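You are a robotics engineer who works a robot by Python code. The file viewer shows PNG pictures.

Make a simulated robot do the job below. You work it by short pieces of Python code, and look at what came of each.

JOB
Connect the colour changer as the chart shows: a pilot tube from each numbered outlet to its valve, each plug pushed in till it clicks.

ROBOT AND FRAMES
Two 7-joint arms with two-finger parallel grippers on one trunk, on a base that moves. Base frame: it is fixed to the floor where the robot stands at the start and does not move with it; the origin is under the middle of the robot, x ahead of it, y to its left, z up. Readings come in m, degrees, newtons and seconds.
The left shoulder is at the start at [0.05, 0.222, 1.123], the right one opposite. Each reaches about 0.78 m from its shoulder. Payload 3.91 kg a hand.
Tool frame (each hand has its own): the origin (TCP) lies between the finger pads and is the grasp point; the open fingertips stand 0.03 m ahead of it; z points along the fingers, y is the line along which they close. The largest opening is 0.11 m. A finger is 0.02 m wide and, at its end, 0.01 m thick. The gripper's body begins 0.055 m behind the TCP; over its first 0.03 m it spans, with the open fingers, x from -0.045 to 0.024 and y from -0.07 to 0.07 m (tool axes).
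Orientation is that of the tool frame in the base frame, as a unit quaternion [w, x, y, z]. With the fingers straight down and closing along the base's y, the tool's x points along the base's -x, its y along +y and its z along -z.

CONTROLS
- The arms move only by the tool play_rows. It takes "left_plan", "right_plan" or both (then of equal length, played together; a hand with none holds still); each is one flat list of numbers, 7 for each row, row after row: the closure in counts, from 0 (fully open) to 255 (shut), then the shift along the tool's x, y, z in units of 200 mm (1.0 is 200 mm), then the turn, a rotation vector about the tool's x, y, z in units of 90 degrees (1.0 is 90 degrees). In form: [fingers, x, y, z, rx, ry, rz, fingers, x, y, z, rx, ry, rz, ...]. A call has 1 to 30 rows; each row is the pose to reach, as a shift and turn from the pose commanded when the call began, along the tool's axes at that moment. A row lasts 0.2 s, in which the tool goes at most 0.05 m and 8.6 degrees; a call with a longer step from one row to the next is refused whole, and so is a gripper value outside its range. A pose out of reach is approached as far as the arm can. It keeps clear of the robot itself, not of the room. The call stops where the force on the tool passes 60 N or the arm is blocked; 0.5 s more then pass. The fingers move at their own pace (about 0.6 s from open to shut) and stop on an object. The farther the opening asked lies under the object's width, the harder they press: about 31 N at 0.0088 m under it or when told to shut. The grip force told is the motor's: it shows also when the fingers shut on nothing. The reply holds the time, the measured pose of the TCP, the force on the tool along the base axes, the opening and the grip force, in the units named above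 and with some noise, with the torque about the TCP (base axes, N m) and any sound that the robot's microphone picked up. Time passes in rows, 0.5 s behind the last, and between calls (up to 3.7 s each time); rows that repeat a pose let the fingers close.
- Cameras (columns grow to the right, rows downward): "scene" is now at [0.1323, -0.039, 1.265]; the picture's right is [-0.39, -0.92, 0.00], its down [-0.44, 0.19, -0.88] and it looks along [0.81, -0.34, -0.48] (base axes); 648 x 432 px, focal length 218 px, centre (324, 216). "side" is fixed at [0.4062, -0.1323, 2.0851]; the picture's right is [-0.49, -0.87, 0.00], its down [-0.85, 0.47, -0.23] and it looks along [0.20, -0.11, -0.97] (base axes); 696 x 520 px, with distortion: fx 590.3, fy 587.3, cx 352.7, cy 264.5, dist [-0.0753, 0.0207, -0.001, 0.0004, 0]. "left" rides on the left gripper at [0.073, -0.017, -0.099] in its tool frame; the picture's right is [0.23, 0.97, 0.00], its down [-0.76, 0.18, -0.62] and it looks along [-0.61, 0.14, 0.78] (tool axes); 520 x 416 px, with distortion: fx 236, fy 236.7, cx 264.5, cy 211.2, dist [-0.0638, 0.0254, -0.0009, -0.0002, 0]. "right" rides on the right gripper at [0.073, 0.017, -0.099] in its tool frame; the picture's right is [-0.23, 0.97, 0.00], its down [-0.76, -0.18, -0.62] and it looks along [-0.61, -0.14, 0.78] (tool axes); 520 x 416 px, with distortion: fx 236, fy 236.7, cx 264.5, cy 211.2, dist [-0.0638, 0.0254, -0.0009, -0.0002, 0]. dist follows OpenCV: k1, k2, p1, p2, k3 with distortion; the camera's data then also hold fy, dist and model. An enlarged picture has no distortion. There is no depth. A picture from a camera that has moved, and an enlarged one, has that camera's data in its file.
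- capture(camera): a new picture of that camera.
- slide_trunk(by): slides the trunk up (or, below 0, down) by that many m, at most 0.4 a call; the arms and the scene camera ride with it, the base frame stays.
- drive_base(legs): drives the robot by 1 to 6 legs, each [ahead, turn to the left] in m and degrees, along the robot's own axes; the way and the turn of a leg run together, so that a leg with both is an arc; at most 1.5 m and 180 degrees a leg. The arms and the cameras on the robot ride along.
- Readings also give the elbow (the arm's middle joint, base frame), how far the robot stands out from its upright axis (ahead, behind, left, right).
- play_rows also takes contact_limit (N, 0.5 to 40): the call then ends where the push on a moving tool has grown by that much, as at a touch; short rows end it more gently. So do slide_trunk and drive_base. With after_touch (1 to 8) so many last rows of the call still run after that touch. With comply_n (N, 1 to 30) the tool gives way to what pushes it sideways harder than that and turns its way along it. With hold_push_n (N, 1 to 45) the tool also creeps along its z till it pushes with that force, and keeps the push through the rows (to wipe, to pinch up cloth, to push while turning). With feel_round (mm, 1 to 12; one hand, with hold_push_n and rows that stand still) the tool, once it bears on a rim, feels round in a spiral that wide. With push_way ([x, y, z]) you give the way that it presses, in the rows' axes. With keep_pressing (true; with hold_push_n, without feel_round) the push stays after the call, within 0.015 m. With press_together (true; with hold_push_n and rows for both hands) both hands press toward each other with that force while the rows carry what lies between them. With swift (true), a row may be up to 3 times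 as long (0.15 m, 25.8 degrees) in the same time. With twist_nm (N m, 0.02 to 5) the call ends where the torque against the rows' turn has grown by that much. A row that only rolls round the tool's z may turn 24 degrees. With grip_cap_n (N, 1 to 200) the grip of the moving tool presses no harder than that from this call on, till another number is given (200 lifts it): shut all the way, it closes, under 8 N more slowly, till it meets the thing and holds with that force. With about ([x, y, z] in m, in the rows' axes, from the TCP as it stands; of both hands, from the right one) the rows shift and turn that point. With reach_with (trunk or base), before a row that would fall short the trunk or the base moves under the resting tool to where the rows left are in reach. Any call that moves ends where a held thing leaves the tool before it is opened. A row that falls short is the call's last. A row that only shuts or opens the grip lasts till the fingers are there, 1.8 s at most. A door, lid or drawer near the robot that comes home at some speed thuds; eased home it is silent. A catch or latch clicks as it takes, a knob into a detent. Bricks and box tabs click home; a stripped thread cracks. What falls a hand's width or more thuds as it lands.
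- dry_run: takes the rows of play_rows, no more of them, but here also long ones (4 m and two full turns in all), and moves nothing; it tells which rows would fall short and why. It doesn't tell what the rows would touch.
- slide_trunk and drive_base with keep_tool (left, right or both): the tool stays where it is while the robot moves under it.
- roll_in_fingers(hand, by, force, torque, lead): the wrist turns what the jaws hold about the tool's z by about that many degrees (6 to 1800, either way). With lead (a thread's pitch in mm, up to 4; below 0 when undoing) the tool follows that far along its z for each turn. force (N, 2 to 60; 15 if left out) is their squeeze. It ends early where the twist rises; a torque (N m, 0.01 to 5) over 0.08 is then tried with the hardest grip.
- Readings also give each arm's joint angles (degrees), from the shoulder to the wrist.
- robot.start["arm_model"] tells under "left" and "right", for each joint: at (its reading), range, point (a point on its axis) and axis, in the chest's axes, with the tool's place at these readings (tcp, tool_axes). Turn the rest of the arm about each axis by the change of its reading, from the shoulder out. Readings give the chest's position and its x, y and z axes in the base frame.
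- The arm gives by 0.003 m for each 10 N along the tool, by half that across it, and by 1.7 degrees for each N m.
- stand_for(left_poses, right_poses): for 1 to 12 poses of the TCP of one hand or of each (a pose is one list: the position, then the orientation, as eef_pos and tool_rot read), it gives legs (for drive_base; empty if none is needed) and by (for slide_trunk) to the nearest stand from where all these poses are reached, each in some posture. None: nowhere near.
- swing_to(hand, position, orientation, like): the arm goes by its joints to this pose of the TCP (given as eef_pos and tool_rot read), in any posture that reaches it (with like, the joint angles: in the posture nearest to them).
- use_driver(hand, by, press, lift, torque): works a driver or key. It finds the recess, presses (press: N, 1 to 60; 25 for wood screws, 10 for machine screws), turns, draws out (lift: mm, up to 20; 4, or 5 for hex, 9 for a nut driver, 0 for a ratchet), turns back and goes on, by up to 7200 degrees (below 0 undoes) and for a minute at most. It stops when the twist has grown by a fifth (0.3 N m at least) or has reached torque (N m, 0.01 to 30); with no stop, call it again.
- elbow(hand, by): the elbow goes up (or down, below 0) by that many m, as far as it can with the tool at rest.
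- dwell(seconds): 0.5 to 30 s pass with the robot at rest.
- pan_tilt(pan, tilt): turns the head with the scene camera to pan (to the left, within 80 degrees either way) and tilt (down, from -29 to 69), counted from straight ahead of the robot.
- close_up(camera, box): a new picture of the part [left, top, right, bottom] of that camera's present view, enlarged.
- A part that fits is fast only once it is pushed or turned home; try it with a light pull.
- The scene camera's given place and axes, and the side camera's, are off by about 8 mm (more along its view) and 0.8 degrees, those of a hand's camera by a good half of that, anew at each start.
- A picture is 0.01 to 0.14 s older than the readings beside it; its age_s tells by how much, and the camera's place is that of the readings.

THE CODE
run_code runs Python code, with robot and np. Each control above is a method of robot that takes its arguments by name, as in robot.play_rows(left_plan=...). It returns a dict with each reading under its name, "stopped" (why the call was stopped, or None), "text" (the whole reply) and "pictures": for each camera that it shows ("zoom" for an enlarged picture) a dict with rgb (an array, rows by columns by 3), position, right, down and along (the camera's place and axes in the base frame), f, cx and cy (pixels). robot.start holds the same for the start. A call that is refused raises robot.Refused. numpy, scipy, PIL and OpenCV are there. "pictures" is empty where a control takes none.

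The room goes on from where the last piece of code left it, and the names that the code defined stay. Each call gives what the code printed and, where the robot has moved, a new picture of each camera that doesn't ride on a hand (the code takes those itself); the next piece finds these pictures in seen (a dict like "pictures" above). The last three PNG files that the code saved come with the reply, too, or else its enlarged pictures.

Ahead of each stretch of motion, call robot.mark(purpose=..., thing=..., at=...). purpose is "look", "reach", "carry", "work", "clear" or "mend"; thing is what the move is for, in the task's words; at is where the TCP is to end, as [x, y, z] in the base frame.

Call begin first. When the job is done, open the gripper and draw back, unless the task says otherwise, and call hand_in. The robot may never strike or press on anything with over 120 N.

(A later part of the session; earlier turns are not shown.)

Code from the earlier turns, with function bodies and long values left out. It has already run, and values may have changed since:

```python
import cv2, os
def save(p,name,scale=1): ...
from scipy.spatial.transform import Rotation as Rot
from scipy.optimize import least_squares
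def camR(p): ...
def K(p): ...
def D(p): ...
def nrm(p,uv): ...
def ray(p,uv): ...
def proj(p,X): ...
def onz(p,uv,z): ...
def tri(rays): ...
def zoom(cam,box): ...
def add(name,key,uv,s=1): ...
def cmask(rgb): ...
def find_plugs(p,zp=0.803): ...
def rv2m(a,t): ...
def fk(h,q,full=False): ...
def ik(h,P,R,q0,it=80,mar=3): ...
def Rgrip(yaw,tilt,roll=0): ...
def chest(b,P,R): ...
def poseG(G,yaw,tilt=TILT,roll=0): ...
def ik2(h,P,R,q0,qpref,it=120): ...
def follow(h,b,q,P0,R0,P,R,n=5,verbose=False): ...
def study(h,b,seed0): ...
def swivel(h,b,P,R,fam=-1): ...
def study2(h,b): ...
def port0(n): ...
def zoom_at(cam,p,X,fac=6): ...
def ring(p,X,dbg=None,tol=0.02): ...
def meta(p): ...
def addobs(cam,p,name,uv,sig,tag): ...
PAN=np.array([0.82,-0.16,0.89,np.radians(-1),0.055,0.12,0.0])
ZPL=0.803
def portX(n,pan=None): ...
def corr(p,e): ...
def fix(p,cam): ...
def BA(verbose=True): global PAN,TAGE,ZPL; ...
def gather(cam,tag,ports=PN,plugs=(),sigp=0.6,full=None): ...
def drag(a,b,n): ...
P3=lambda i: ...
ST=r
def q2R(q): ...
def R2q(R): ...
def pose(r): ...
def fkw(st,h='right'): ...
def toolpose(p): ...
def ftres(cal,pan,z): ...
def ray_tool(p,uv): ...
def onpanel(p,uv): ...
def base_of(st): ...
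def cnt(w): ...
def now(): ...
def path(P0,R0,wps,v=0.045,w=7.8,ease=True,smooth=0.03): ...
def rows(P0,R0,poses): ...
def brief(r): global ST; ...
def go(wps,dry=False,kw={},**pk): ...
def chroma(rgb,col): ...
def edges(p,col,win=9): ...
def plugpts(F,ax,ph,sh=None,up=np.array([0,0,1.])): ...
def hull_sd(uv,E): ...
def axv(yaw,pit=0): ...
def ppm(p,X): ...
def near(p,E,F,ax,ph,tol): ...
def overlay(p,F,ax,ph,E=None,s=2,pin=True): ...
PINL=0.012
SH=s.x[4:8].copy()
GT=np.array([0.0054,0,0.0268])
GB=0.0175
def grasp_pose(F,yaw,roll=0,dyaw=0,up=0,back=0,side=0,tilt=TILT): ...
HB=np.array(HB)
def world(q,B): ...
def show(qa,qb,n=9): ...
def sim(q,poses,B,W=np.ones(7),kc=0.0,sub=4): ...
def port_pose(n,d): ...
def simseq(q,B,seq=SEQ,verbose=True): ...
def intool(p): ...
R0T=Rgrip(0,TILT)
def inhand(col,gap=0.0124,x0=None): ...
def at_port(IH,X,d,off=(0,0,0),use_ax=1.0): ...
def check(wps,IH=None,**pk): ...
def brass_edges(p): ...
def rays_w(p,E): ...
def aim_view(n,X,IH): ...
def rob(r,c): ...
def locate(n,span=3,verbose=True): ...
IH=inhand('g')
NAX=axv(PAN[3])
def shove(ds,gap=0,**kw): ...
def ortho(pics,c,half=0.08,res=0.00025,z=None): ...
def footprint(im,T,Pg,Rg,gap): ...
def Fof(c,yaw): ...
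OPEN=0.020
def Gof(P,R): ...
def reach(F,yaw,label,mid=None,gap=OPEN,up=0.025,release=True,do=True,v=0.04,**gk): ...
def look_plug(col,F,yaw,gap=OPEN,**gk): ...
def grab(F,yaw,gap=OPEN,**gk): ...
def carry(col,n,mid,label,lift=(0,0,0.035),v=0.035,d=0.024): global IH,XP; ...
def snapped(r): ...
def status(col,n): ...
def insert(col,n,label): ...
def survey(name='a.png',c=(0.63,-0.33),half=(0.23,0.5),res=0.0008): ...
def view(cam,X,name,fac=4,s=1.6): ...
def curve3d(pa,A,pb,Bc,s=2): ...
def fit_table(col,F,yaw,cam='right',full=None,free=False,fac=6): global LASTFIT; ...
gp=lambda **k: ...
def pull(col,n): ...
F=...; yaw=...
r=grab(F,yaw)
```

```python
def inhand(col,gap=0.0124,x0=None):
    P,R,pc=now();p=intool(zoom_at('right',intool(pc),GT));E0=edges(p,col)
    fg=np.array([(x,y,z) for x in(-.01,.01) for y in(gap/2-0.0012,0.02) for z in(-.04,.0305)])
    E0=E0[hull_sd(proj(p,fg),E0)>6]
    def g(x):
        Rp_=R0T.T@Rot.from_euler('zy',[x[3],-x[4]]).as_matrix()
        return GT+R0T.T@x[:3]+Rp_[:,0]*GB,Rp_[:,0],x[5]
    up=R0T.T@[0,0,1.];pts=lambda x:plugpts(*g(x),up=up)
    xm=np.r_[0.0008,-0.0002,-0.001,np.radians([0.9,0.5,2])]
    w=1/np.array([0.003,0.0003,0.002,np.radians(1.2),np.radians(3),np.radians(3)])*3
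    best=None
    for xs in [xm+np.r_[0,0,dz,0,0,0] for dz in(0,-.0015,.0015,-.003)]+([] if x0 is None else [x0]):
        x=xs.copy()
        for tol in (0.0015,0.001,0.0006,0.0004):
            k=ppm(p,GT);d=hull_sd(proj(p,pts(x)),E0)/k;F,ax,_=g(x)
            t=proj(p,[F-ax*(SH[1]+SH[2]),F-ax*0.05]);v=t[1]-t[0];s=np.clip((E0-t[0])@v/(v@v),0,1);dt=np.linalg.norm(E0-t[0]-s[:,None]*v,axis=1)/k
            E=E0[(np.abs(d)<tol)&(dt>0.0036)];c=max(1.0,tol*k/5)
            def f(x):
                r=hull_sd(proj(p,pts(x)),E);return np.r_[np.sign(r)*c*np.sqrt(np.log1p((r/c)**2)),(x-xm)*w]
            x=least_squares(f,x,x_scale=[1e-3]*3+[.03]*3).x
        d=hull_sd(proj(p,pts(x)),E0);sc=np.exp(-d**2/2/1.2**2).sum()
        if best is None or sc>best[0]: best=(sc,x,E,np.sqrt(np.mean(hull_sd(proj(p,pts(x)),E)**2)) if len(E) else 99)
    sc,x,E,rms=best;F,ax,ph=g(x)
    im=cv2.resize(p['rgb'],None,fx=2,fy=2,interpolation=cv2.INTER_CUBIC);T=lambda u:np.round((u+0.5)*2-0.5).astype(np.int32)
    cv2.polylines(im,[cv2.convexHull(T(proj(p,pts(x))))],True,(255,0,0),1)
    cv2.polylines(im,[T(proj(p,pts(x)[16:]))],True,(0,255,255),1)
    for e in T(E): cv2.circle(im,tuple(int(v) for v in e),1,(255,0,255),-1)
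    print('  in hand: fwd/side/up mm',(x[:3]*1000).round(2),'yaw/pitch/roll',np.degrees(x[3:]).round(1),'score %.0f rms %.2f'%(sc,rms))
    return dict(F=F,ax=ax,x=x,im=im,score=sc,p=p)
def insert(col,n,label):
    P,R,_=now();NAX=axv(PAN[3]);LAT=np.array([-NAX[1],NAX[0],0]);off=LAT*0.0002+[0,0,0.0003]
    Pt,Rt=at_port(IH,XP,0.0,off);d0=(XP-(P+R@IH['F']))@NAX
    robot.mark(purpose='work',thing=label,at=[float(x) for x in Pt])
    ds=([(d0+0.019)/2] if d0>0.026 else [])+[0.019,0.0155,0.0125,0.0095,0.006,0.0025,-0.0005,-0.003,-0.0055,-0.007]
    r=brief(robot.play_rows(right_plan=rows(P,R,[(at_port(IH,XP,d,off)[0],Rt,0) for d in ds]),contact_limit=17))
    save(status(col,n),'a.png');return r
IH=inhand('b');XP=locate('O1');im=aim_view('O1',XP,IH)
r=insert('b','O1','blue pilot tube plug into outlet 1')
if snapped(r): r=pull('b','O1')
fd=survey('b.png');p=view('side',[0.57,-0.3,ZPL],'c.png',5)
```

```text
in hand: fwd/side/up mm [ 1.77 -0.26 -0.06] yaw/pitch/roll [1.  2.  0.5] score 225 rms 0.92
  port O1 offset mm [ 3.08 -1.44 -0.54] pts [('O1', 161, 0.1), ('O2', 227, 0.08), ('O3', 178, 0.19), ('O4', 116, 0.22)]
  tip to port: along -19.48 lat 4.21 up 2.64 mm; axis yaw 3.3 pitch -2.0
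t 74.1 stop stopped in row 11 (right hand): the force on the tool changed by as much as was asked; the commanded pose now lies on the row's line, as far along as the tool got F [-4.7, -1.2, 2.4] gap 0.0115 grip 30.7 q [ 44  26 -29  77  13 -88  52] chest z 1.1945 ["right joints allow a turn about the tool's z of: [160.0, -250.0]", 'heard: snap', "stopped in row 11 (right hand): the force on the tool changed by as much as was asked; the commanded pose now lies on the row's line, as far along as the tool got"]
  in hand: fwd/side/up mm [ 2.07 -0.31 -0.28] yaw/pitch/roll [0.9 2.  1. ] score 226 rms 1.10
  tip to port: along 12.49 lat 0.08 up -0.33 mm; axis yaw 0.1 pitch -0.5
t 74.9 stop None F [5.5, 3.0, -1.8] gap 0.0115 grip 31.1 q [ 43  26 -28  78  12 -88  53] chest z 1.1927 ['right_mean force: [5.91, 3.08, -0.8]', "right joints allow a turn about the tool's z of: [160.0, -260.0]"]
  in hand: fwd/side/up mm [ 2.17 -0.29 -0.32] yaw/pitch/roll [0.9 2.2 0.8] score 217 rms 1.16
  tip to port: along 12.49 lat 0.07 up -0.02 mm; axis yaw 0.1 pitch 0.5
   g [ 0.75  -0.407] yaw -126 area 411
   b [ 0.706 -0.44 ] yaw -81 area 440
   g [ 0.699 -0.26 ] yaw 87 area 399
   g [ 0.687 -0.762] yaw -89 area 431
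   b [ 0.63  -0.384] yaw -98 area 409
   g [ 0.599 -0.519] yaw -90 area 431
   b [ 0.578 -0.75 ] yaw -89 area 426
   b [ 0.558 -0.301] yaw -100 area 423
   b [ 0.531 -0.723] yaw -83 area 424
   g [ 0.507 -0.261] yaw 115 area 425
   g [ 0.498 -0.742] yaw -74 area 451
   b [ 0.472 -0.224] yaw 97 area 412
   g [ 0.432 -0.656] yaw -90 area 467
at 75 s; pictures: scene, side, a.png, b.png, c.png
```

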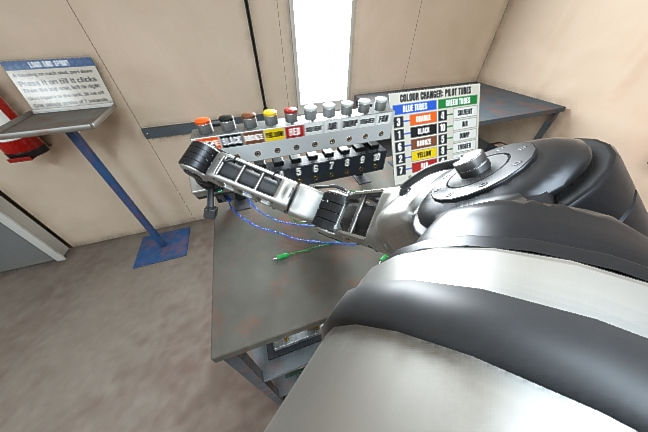

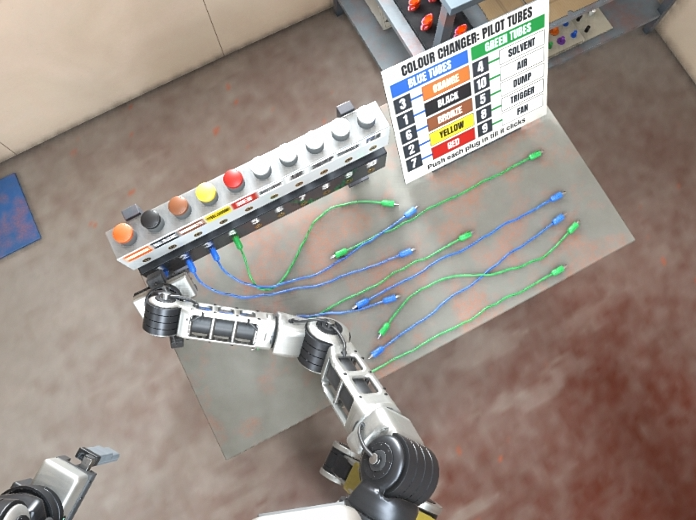

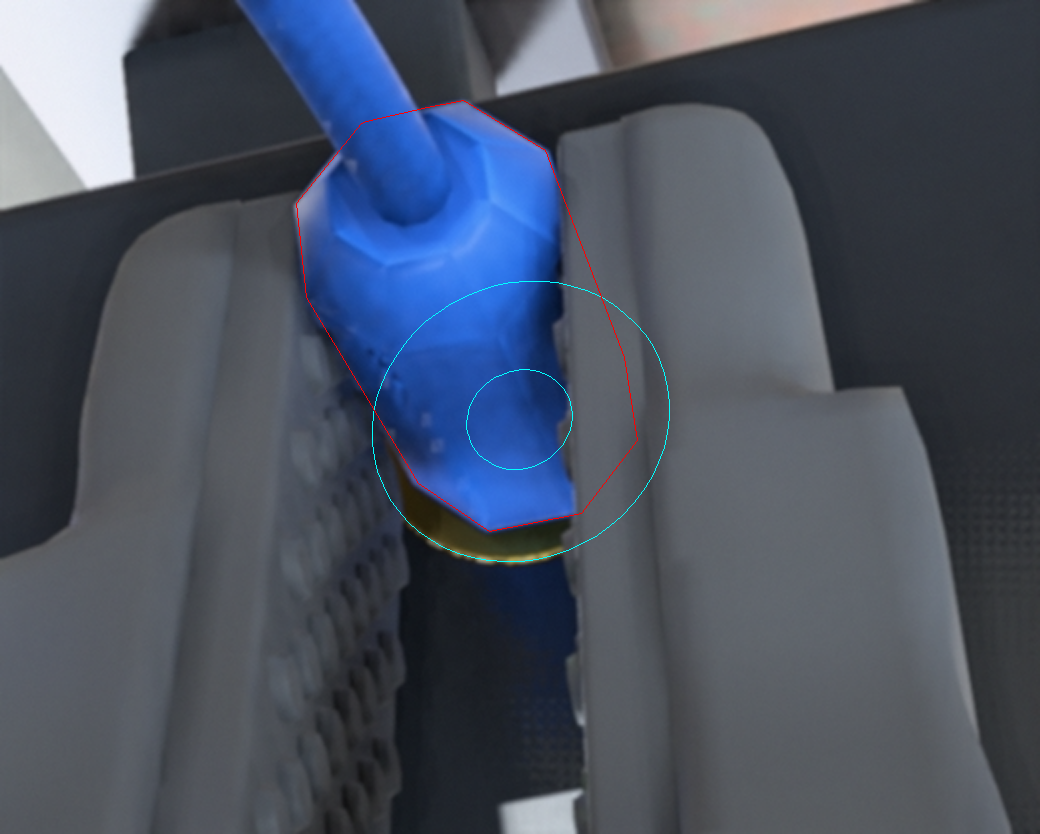

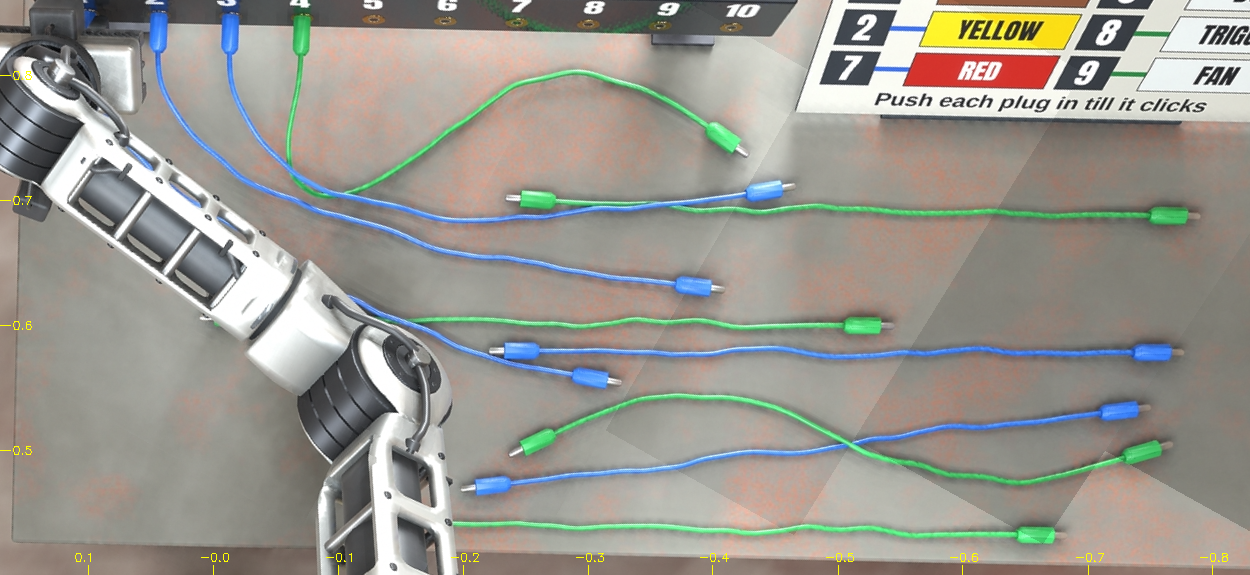

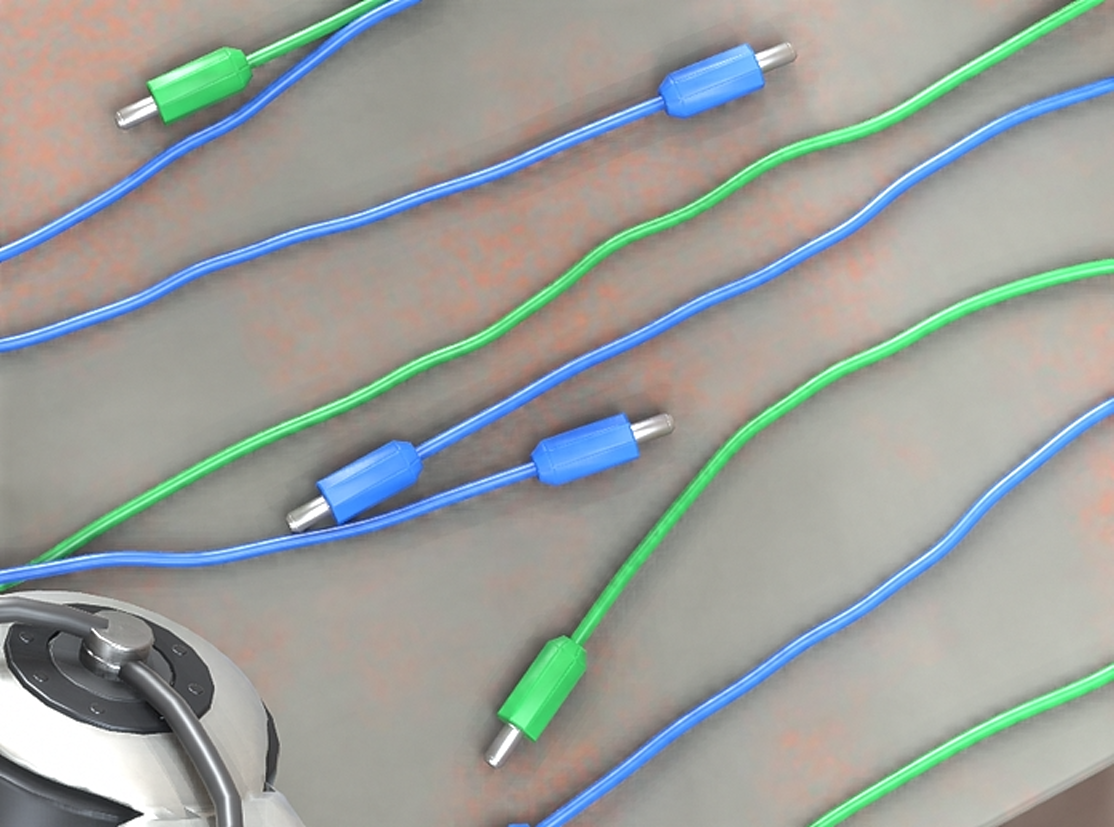

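```python
F,yaw,im=fit_table('b',Fof([0.558,-0.301],-100),-100,cam='side',free=True)
for mid in ([([0.68,-0.10,0.93],-40)],[([0.70,-0.15,0.93],-35),([0.62,-0.30,0.90],-80)],[([0.68,-0.2,0.93],-25)],[([0.68,-0.05,0.93],-60)]):
    r=reach(F,yaw,'',mid=mid,do=False,side=-0.002)
```

```text
fit side F [ 0.5547 -0.315   0.8249] yaw -100.2 pitch -0.3 roll -7.0 n 184 rms 0.48
  check rows 16 panel clear [ 10  26  43  59  75  91 109 124 132 140 150 160 171 182 184 186] zmin 0.845 q end [-10  98 -32 118  68 -84 170] margin 0 e 0.000 | every row is in reach
  check rows 18 panel clear [ 10  25  38  47  57  68  78  89 100 111 116 123 130 138 154 174 181 186] zmin 0.845 q end [ -35   62   17  118   42 -115  149] margin 0 e 0.000 | every row is in reach
  check rows 21 panel clear [ 10  25  39  49  60  71  82  93 104 115 125 135 144 150 155 162 169 178 185 185 186] zmin 0.845 q end [ -35   62   17  118   42 -115  149] margin 0 e 0.000 | every row is in reach
  check rows 18 panel clear [ 10  25  37  47  57  67  78  89  96 104 116 128 141 154 168 178 183 186] zmin 0.845 q end [ 45  94 -82 118  64 -90 167] margin 0 e 0.004 | every row is in reach
at 75 s; pictures: scene, side, 808_zoom.png
```

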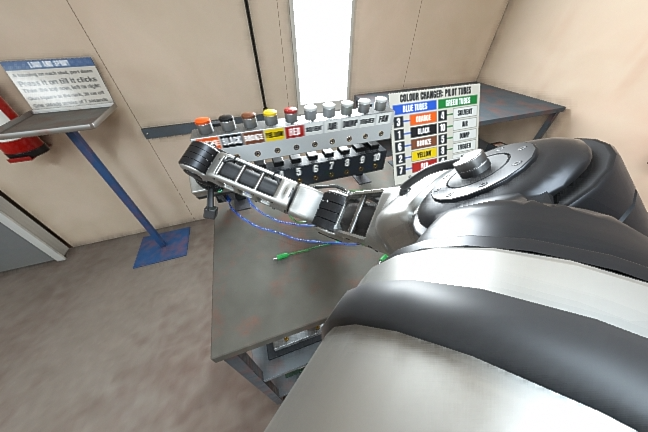

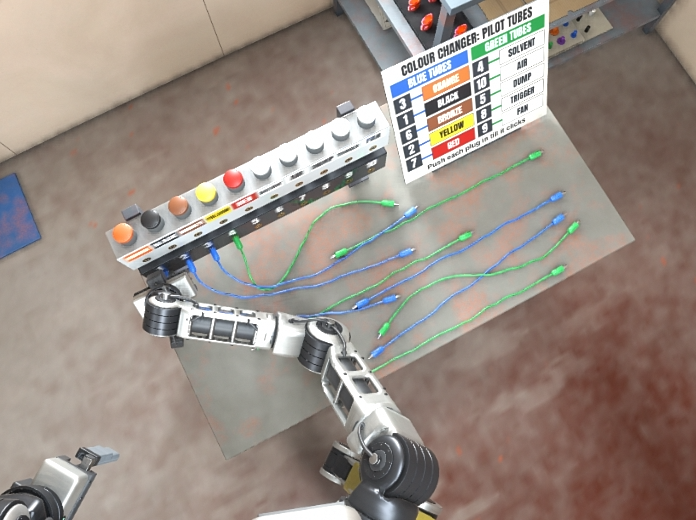

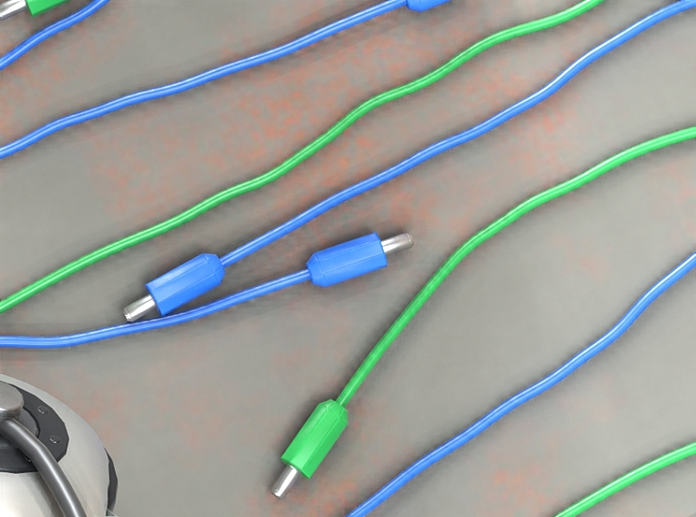

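```python
def trace(ps,q=None,show=True):
    B=base_of(ST);q=np.array(ST['right_joint angles'] if q is None else q,float);out=[]
    for p in ps:
        q,e,m=sim(q,[p],B,kc=0.5,sub=3);el=world(q,B)[2][3];out.append((q.copy(),el,e))
        if show: print('    ',q.round().astype(int),el.round(2),'%.3f'%e)
    return out
def check(wps,IH=None,extra=[],**pk):
    P,R,_=now();ps=path(P,R,wps,**pk);pts=HB if IH is None else np.r_[HB,[IH['F']+IH['ax']*PINL]]
    cl=[(-((p+pts@r.T)-PAN[:3])@axv(PAN[3])).min() for p,r,_ in ps];zm=[(p+HB@r.T)[:,2].min() for p,r,_ in ps]
    t=trace(ps+extra,show=False);qs=np.array([x[0] for x in t])
    d=robot.dry_run(right_plan=rows(P,R,(ps+extra)[:30]))['text']
    print('  check rows',len(ps),'clear',(np.array(cl)*1000).round().astype(int),'zmin %.3f'%min(zm[1:]),'elbow zmin %.2f'%min(x[1][2] for x in t),'q end',qs[-1].round().astype(int),'max step %.0f'%np.abs(np.diff(qs,axis=0)).max(),'|',d)
    return 'every row is in reach' in d
def reach(F,yaw,label,mid=None,gap=OPEN,up=0.025,release=True,do=True,v=0.04,**gk):
    P,R,_=now();G=Gof(P,R);NAX=axv(PAN[3]);Pg,Rg=grasp_pose(F,yaw,**gk);gk2=dict(gk);gk2['up']=up;Pp,Rp=grasp_pose(F,yaw,**gk2)
    wps=[(P-NAX*0.028+[0,0,0.032],R,gap)] if release else []
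    for m in (mid or []): wps.append((*poseG(m[0],m[1],*m[2:]),gap))
    wps.append((Pp,Rp,gap))
    ok=check(wps,extra=[(Pg,Rg,gap)],v=v,w=7.8)
    if not(ok and do): return None
    ps=path(P,R,wps,v=v,w=7.8)
    if release:
        robot.mark(purpose='clear',thing='plug just clicked in',at=[float(x) for x in wps[0][0]])
        brief(robot.play_rows(right_plan=rows(P,R,[(P,R,gap)])));P,R,_=now();ps=path(P,R,wps,v=v,w=7.8)
    robot.mark(purpose='reach',thing=label,at=[float(x) for x in Pg])
    r=brief(robot.play_rows(right_plan=rows(P,R,ps)));P,R,_=now()
    print('   err mm',((P-Pp)*1000).round(1),np.degrees(Rot.from_matrix(R@Rp.T).as_rotvec()).round(2),'elbow',r['right_elbow']);return r
for mid in ([([0.68,-0.10,0.93],-40)],[([0.70,-0.15,0.93],-35),([0.62,-0.30,0.90],-80)],[([0.68,-0.05,0.93],-60)],[([0.70,-0.10,0.93],-70)]):
    r=reach(F,yaw,'',mid=mid,do=False,side=-0.002)
P,R,_=now();t=trace(path(P,R,[(P-NAX*0.028+[0,0,0.032],R,0),(*poseG([0.68,-0.05,0.93],-60),0),(*grasp_pose(F,yaw,up=0.025),0)],v=0.04))
```

```text
check rows 16 clear [ 10  26  43  59  75  91 109 124 132 140 150 160 171 182 184 186] zmin 0.845 elbow zmin 0.98 q end [-11  92 -31 115  63 -86 169] max step 17 | every row is in reach
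  check rows 18 clear [ 10  25  38  47  57  68  78  89 100 111 116 123 130 138 154 174 181 186] zmin 0.845 elbow zmin 0.99 q end [ -32   61   12  115   40 -112  149] max step 13 | every row is in reach
  check rows 18 clear [ 10  25  37  47  57  67  78  89  96 104 116 128 141 154 168 178 183 186] zmin 0.845 elbow zmin 0.99 q end [ 42  91 -83 115  62 -88 168] max step 19 | every row is in reach
  check rows 19 clear [ 10  24  33  38  44  50  56  63  65  67  71  84 102 120 139 158 172 181 186] zmin 0.845 elbow zmin 0.99 q end [ 36  91 -77 115  62 -87 169] max step 20 | every row is in reach
     [ 42  27 -28  81  13 -90  53] [ 0.52 -0.13  1.01] 0.000
     [ 42  27 -28  86  13 -95  55] [ 0.52 -0.14  1.  ] 0.000
     [  40   27  -27   91   10 -101   60] [ 0.51 -0.14  1.  ] 0.000
     [  39   27  -26   94    7 -106   66] [ 0.51 -0.14  0.99] 0.000
     [  37   27  -25   96    5 -111   71] [ 0.51 -0.15  0.99] 0.000
     [  43   38  -39   98   19 -114   90] [ 0.53 -0.18  1.03] 0.004
     [  54   46  -56  100   34 -113  108] [ 0.55 -0.2   1.07] 0.000
     [  58   49  -64  101   41 -115  120] [ 0.56 -0.21  1.09] 0.000
     [  65   53  -73  103   49 -115  131] [ 0.56 -0.22  1.12] 0.000
     [  68   56  -79  105   55 -115  140] [ 0.56 -0.24  1.13] 0.000
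     [  65   61  -78  109   56 -114  145] [ 0.55 -0.26  1.13] 0.000
     [  61   67  -77  113   58 -113  150] [ 0.54 -0.29  1.13] 0.000
     [  58   73  -77  115   59 -110  155] [ 0.52 -0.32  1.14] 0.000
     [  54   78  -77  117   61 -106  159] [ 0.51 -0.34  1.15] 0.000
     [  51   84  -78  118   62 -102  162] [ 0.49 -0.36  1.16] 0.000
     [ 48  89 -80 119  63 -96 165] [ 0.47 -0.37  1.18] 0.000
     [ 46  92 -81 118  64 -92 166] [ 0.46 -0.38  1.19] 0.000
     [ 45  94 -82 118  64 -90 167] [ 0.46 -0.38  1.19] 0.000
at 75 s; pictures: scene, side
```

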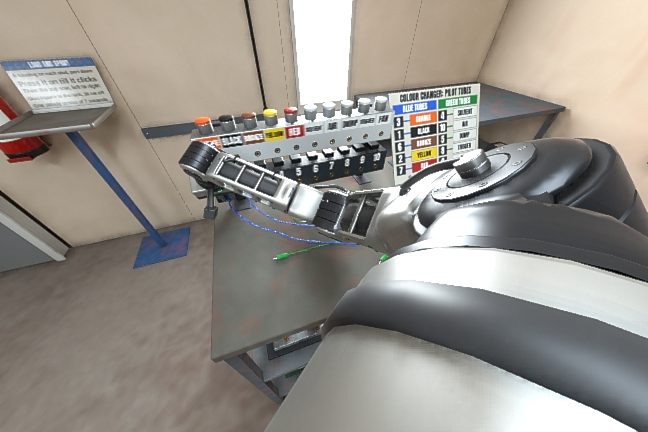

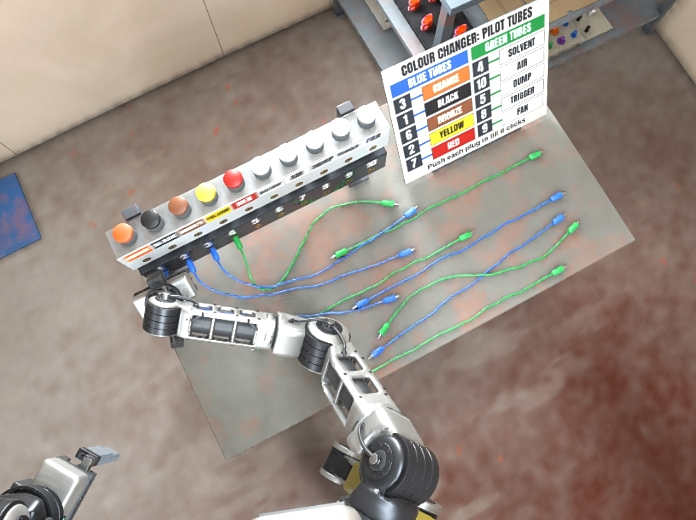

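```python
r=reach(F,yaw,'free plug of the blue tube from outlet 1 (for BLACK)',mid=[([0.68,-0.05,0.93],-58)],side=-0.002)
if r: F,yaw=look_plug('b',F,yaw,side=-0.002)
```

```text
check rows 18 clear [ 10  25  37  47  58  68  80  92  98 107 118 130 142 155 169 179 183 186] zmin 0.845 elbow zmin 0.99 q end [ 40  91 -81 115  62 -87 168] max step 20 | every row is in reach
t 75.9 stop None F [0.4, 0.2, -0.6] gap 0.0205 grip 0.1 q [ 43  26 -28  78  12 -88  53] chest z 1.1944 ['right_mean force: [0.06, -0.12, -0.86]', "right joints allow a turn about the tool's z of: [160.0, -250.0]"]
t 80.0 stop None F [0.2, 0.7, -0.2] gap 0.0205 grip 0.0 q [ 42  94 -80 119  64 -90 168] chest z 1.196 ["right joints allow a turn about the tool's z of: [0.0, -340.0]"]
   err mm [-5.3 -0.7 -0. ] [-0.37  0.13 -0.4 ] elbow [0.4588, -0.3839, 1.1965]
  fit right F [ 0.5537 -0.3162  0.8254] yaw -100.2 pitch 0.0 roll 0.2 n 506 rms 0.84
at 80 s; pictures: scene, side, a.png, b.png
```

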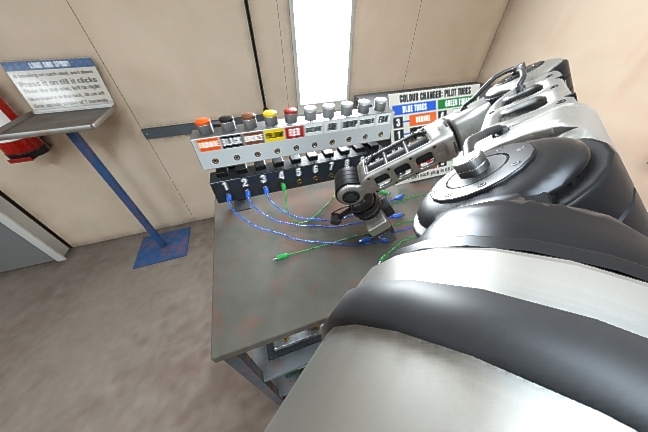

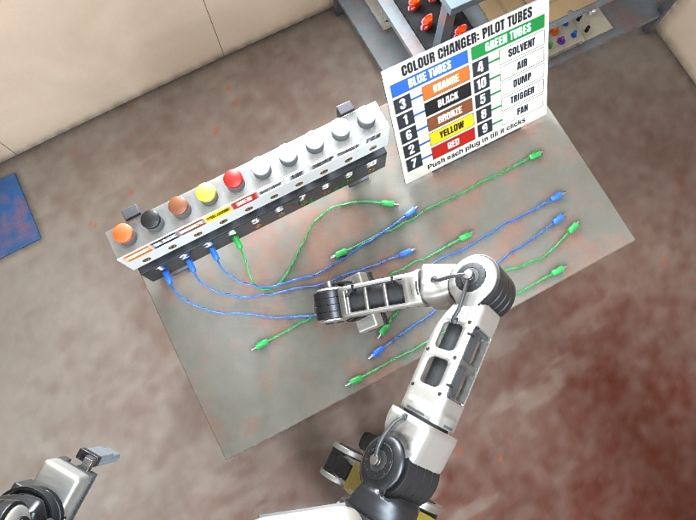

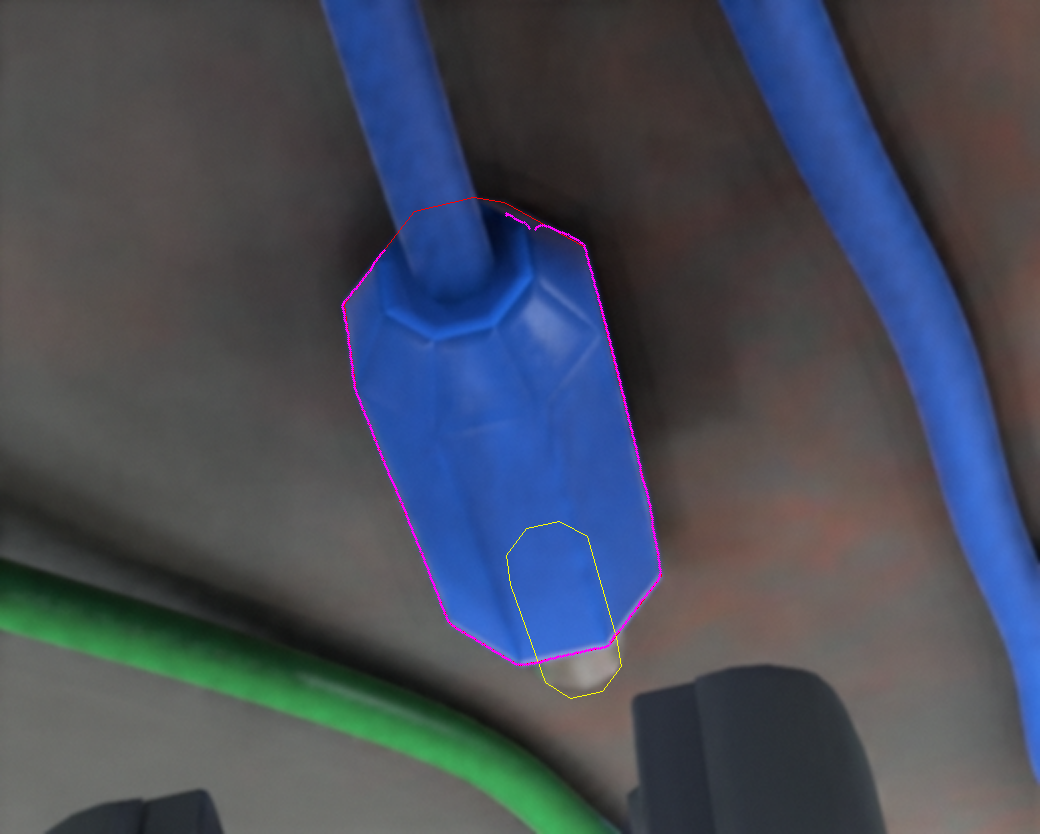

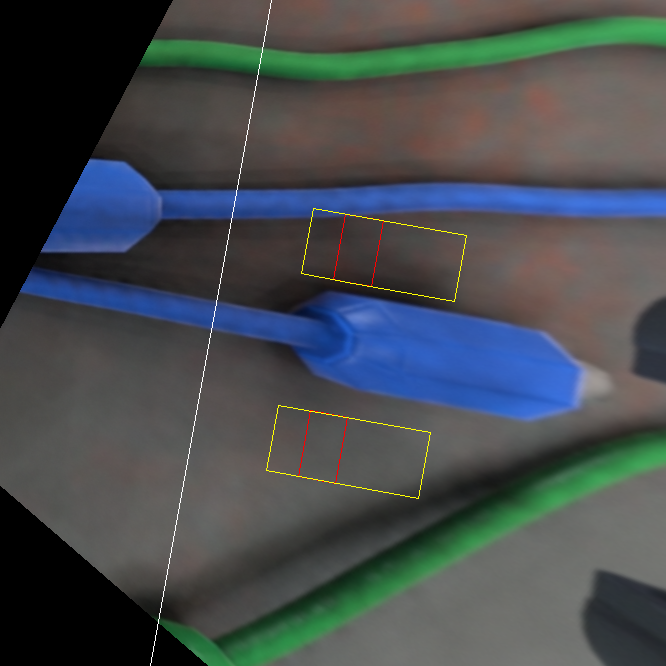

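```python
IHN=dict(F=GT+R0T.T@[GB+0.001,-0.0002,-0.0007],ax=R0T.T@axv(np.radians(0.9),np.radians(0.5)))
def carry(col,n,mid,label,lift=(0,0,0.035),v=0.04,d=0.024,do=True):
    global IH,XP
    IH=inhand(col);save(IH['im'],'c.png')
    if IH['score']<100 or not 0.0105<ST['right_finger_gap']<0.0125: print('GRIP DOUBTFUL');return False
    P,R,_=now();wps=[(P+lift,R,0)]+[(*poseG(m[0],m[1],*m[2:]),0) for m in mid]+[(*at_port(IHN,portX(n)+[0.001,-0.001,0],d),0)]
    if not(check(wps,IHN,extra=[(*at_port(IHN,portX(n),-0.007),0)],v=v,w=7.8) and do): return False
    robot.mark(purpose='carry',thing=label,at=[float(x) for x in wps[-1][0]])
    r=go(wps,v=v,w=7.8)
    IH=inhand(col,x0=IH['x']);XP=locate(n);save(aim_view(n,XP,IH),'a.png');save(now()[2],'b.png',2);return True
r=grab(F,yaw,side=-0.0015)
ok=carry('b','V2',[([0.64,-0.16,0.97],-55),([0.725,0.005,1.008],-12)],'blue tube from outlet 1 to the BLACK valve',lift=(0.003,0.01,0.04))
```

```text
t 81.7 stop None F [-0.9, -0.2, -0.4] gap 0.0114 grip 31.2 q [ 40  91 -82 115  62 -87 168] chest z 1.196 ['right_mean force: [-0.14, 0.08, 0.23]', "right joints allow a turn about the tool's z of: [0.0, -340.0]"]
  in hand: fwd/side/up mm [ 1.87 -0.47 -2.24] yaw/pitch/roll [1.9 1.8 3.4] score 208 rms 1.09
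  check rows 16 clear [184 183 181 173 164 156 148 141 134 120 106  90  74  47  22  11] zmin 0.856 elbow zmin 1.14 q end [ 70  52 -62  90  45 -89  67] max step 9 | every row is in reach
t 85.3 stop None F [0.0, 0.2, 0.5] gap 0.0113 grip 30.4 q [ 74  55 -68  97  49 -90  74] chest z 1.1914 ["right joints allow a turn about the tool's z of: [170.0, -250.0]"]
   rows 16 err mm [-0.5  1.1  1. ] deg [ 0.03  0.38 -0.09]
  in hand: fwd/side/up mm [ 0.35 -0.16 -1.56] yaw/pitch/roll [0.1 2.1 0.9] score 250 rms 0.96
  port V2 offset mm [ 1.35 -1.36  0.51] pts [('V1', 379, 0.04), ('V2', 119, 0.06), ('V3', 333, 0.04), ('V4', 304, 0.07), ('V5', 281, 0.08)]
  tip to port: along -13.83 lat 0.84 up -0.03 mm; axis yaw -1.0 pitch 1.2
at 86 s; pictures: scene, side, c.png, a.png, b.png
```

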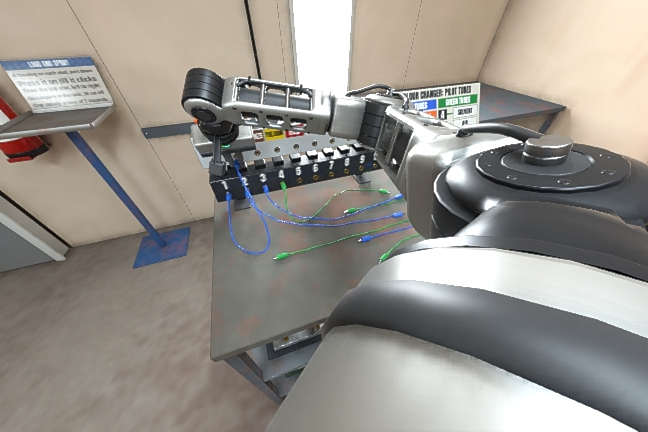

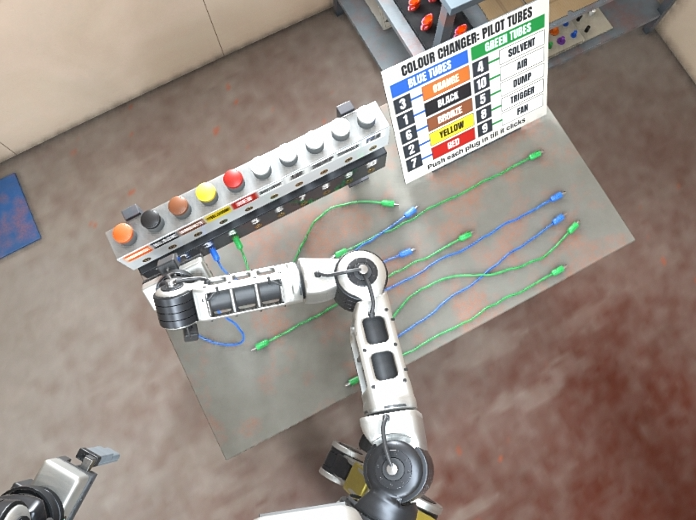

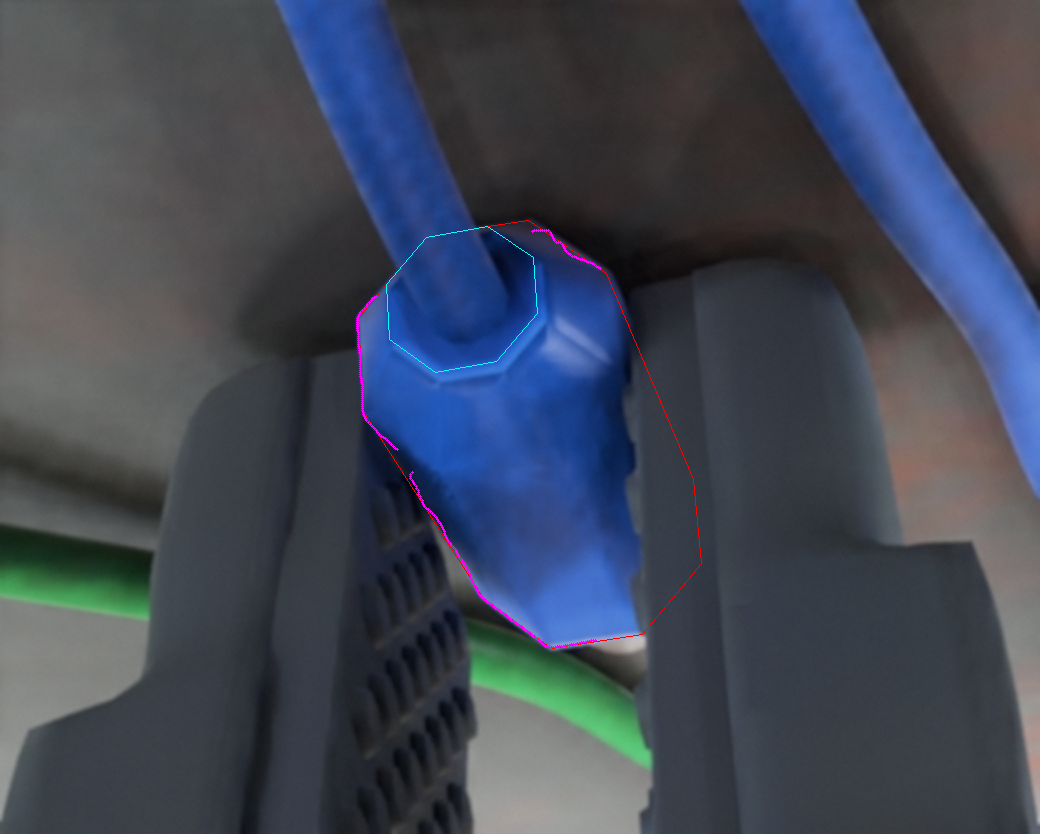

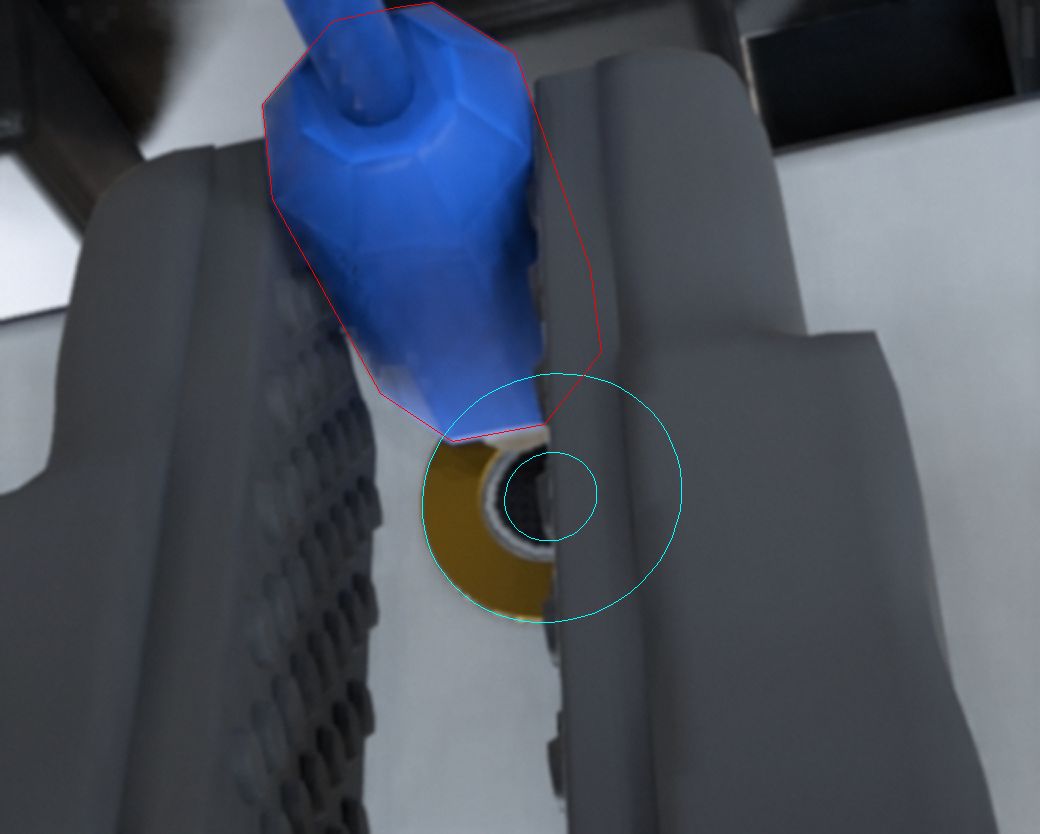

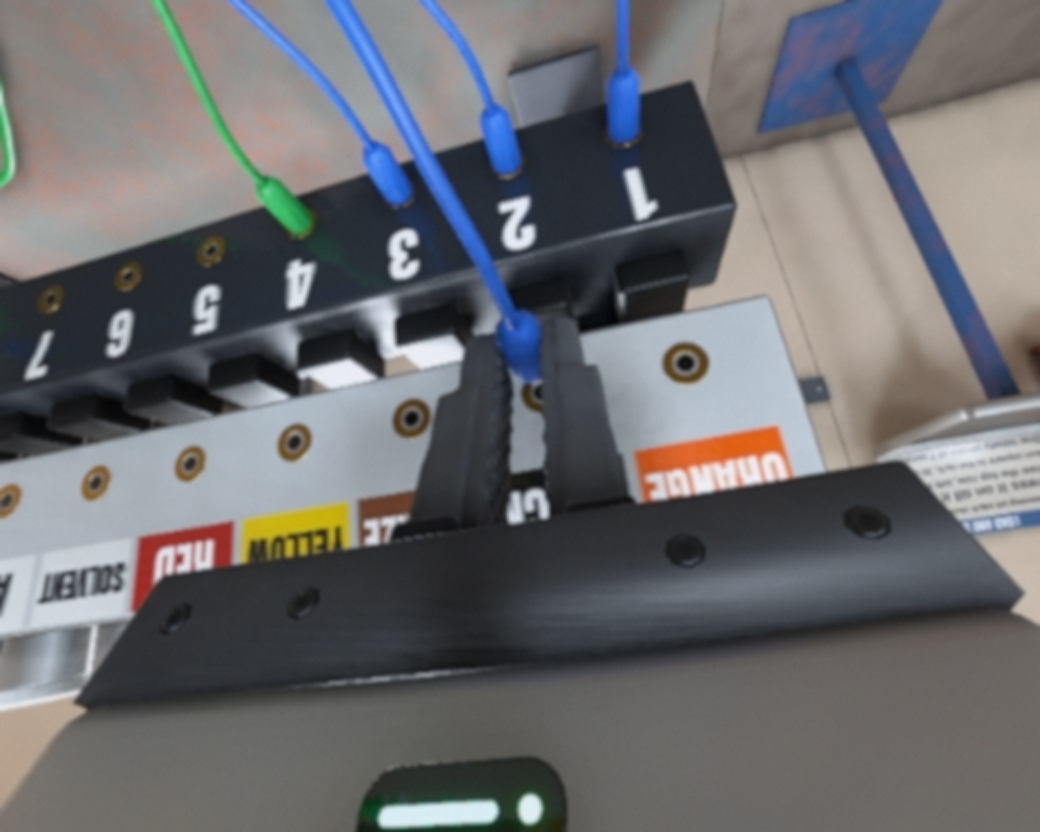

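```python
r=insert('b','V2','blue plug into the BLACK valve')
if snapped(r): r=pull('b','V2')
fd=survey('b.png');p=view('scene',[0.70,-0.1,0.87],'c.png',2.6)
```

```text
t 88.2 stop None F [-15.6, -0.1, -0.1] gap 0.0113 grip 30.9 q [ 75  53 -68  89  51 -87  67] chest z 1.1962 ["right joints allow a turn about the tool's z of: [180.0, -250.0]", 'heard: snap']
  in hand: fwd/side/up mm [ 0.52 -0.2  -1.64] yaw/pitch/roll [0.3 1.5 1.1] score 261 rms 0.76
  tip to port: along 11.72 lat 0.26 up -0.12 mm; axis yaw 0.5 pitch -1.2
t 89.1 stop None F [6.5, 1.3, -0.9] gap 0.0113 grip 31.5 q [ 75  54 -68  91  50 -87  69] chest z 1.1961 ['right_mean force: [5.33, 0.76, -1.04]', "right joints allow a turn about the tool's z of: [180.0, -250.0]"]
  in hand: fwd/side/up mm [ 0.61 -0.2  -1.66] yaw/pitch/roll [0.4 1.7 1.2] score 262 rms 0.80
  tip to port: along 11.88 lat 0.25 up 0.06 mm; axis yaw 0.4 pitch 0.3
   g [ 0.75  -0.407] yaw -126 area 411
   b [ 0.706 -0.44 ] yaw -81 area 440
   g [ 0.687 -0.762] yaw -89 area 433
   b [ 0.63  -0.384] yaw -98 area 409
   g [ 0.604 -0.016] yaw 89 area 441
   g [ 0.599 -0.519] yaw -90 area 432
   b [ 0.578 -0.75 ] yaw -89 area 426
   b [ 0.531 -0.723] yaw -83 area 425
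   g [ 0.498 -0.742] yaw -74 area 449
at 89 s; pictures: scene, side, a.png, b.png, c.png
```

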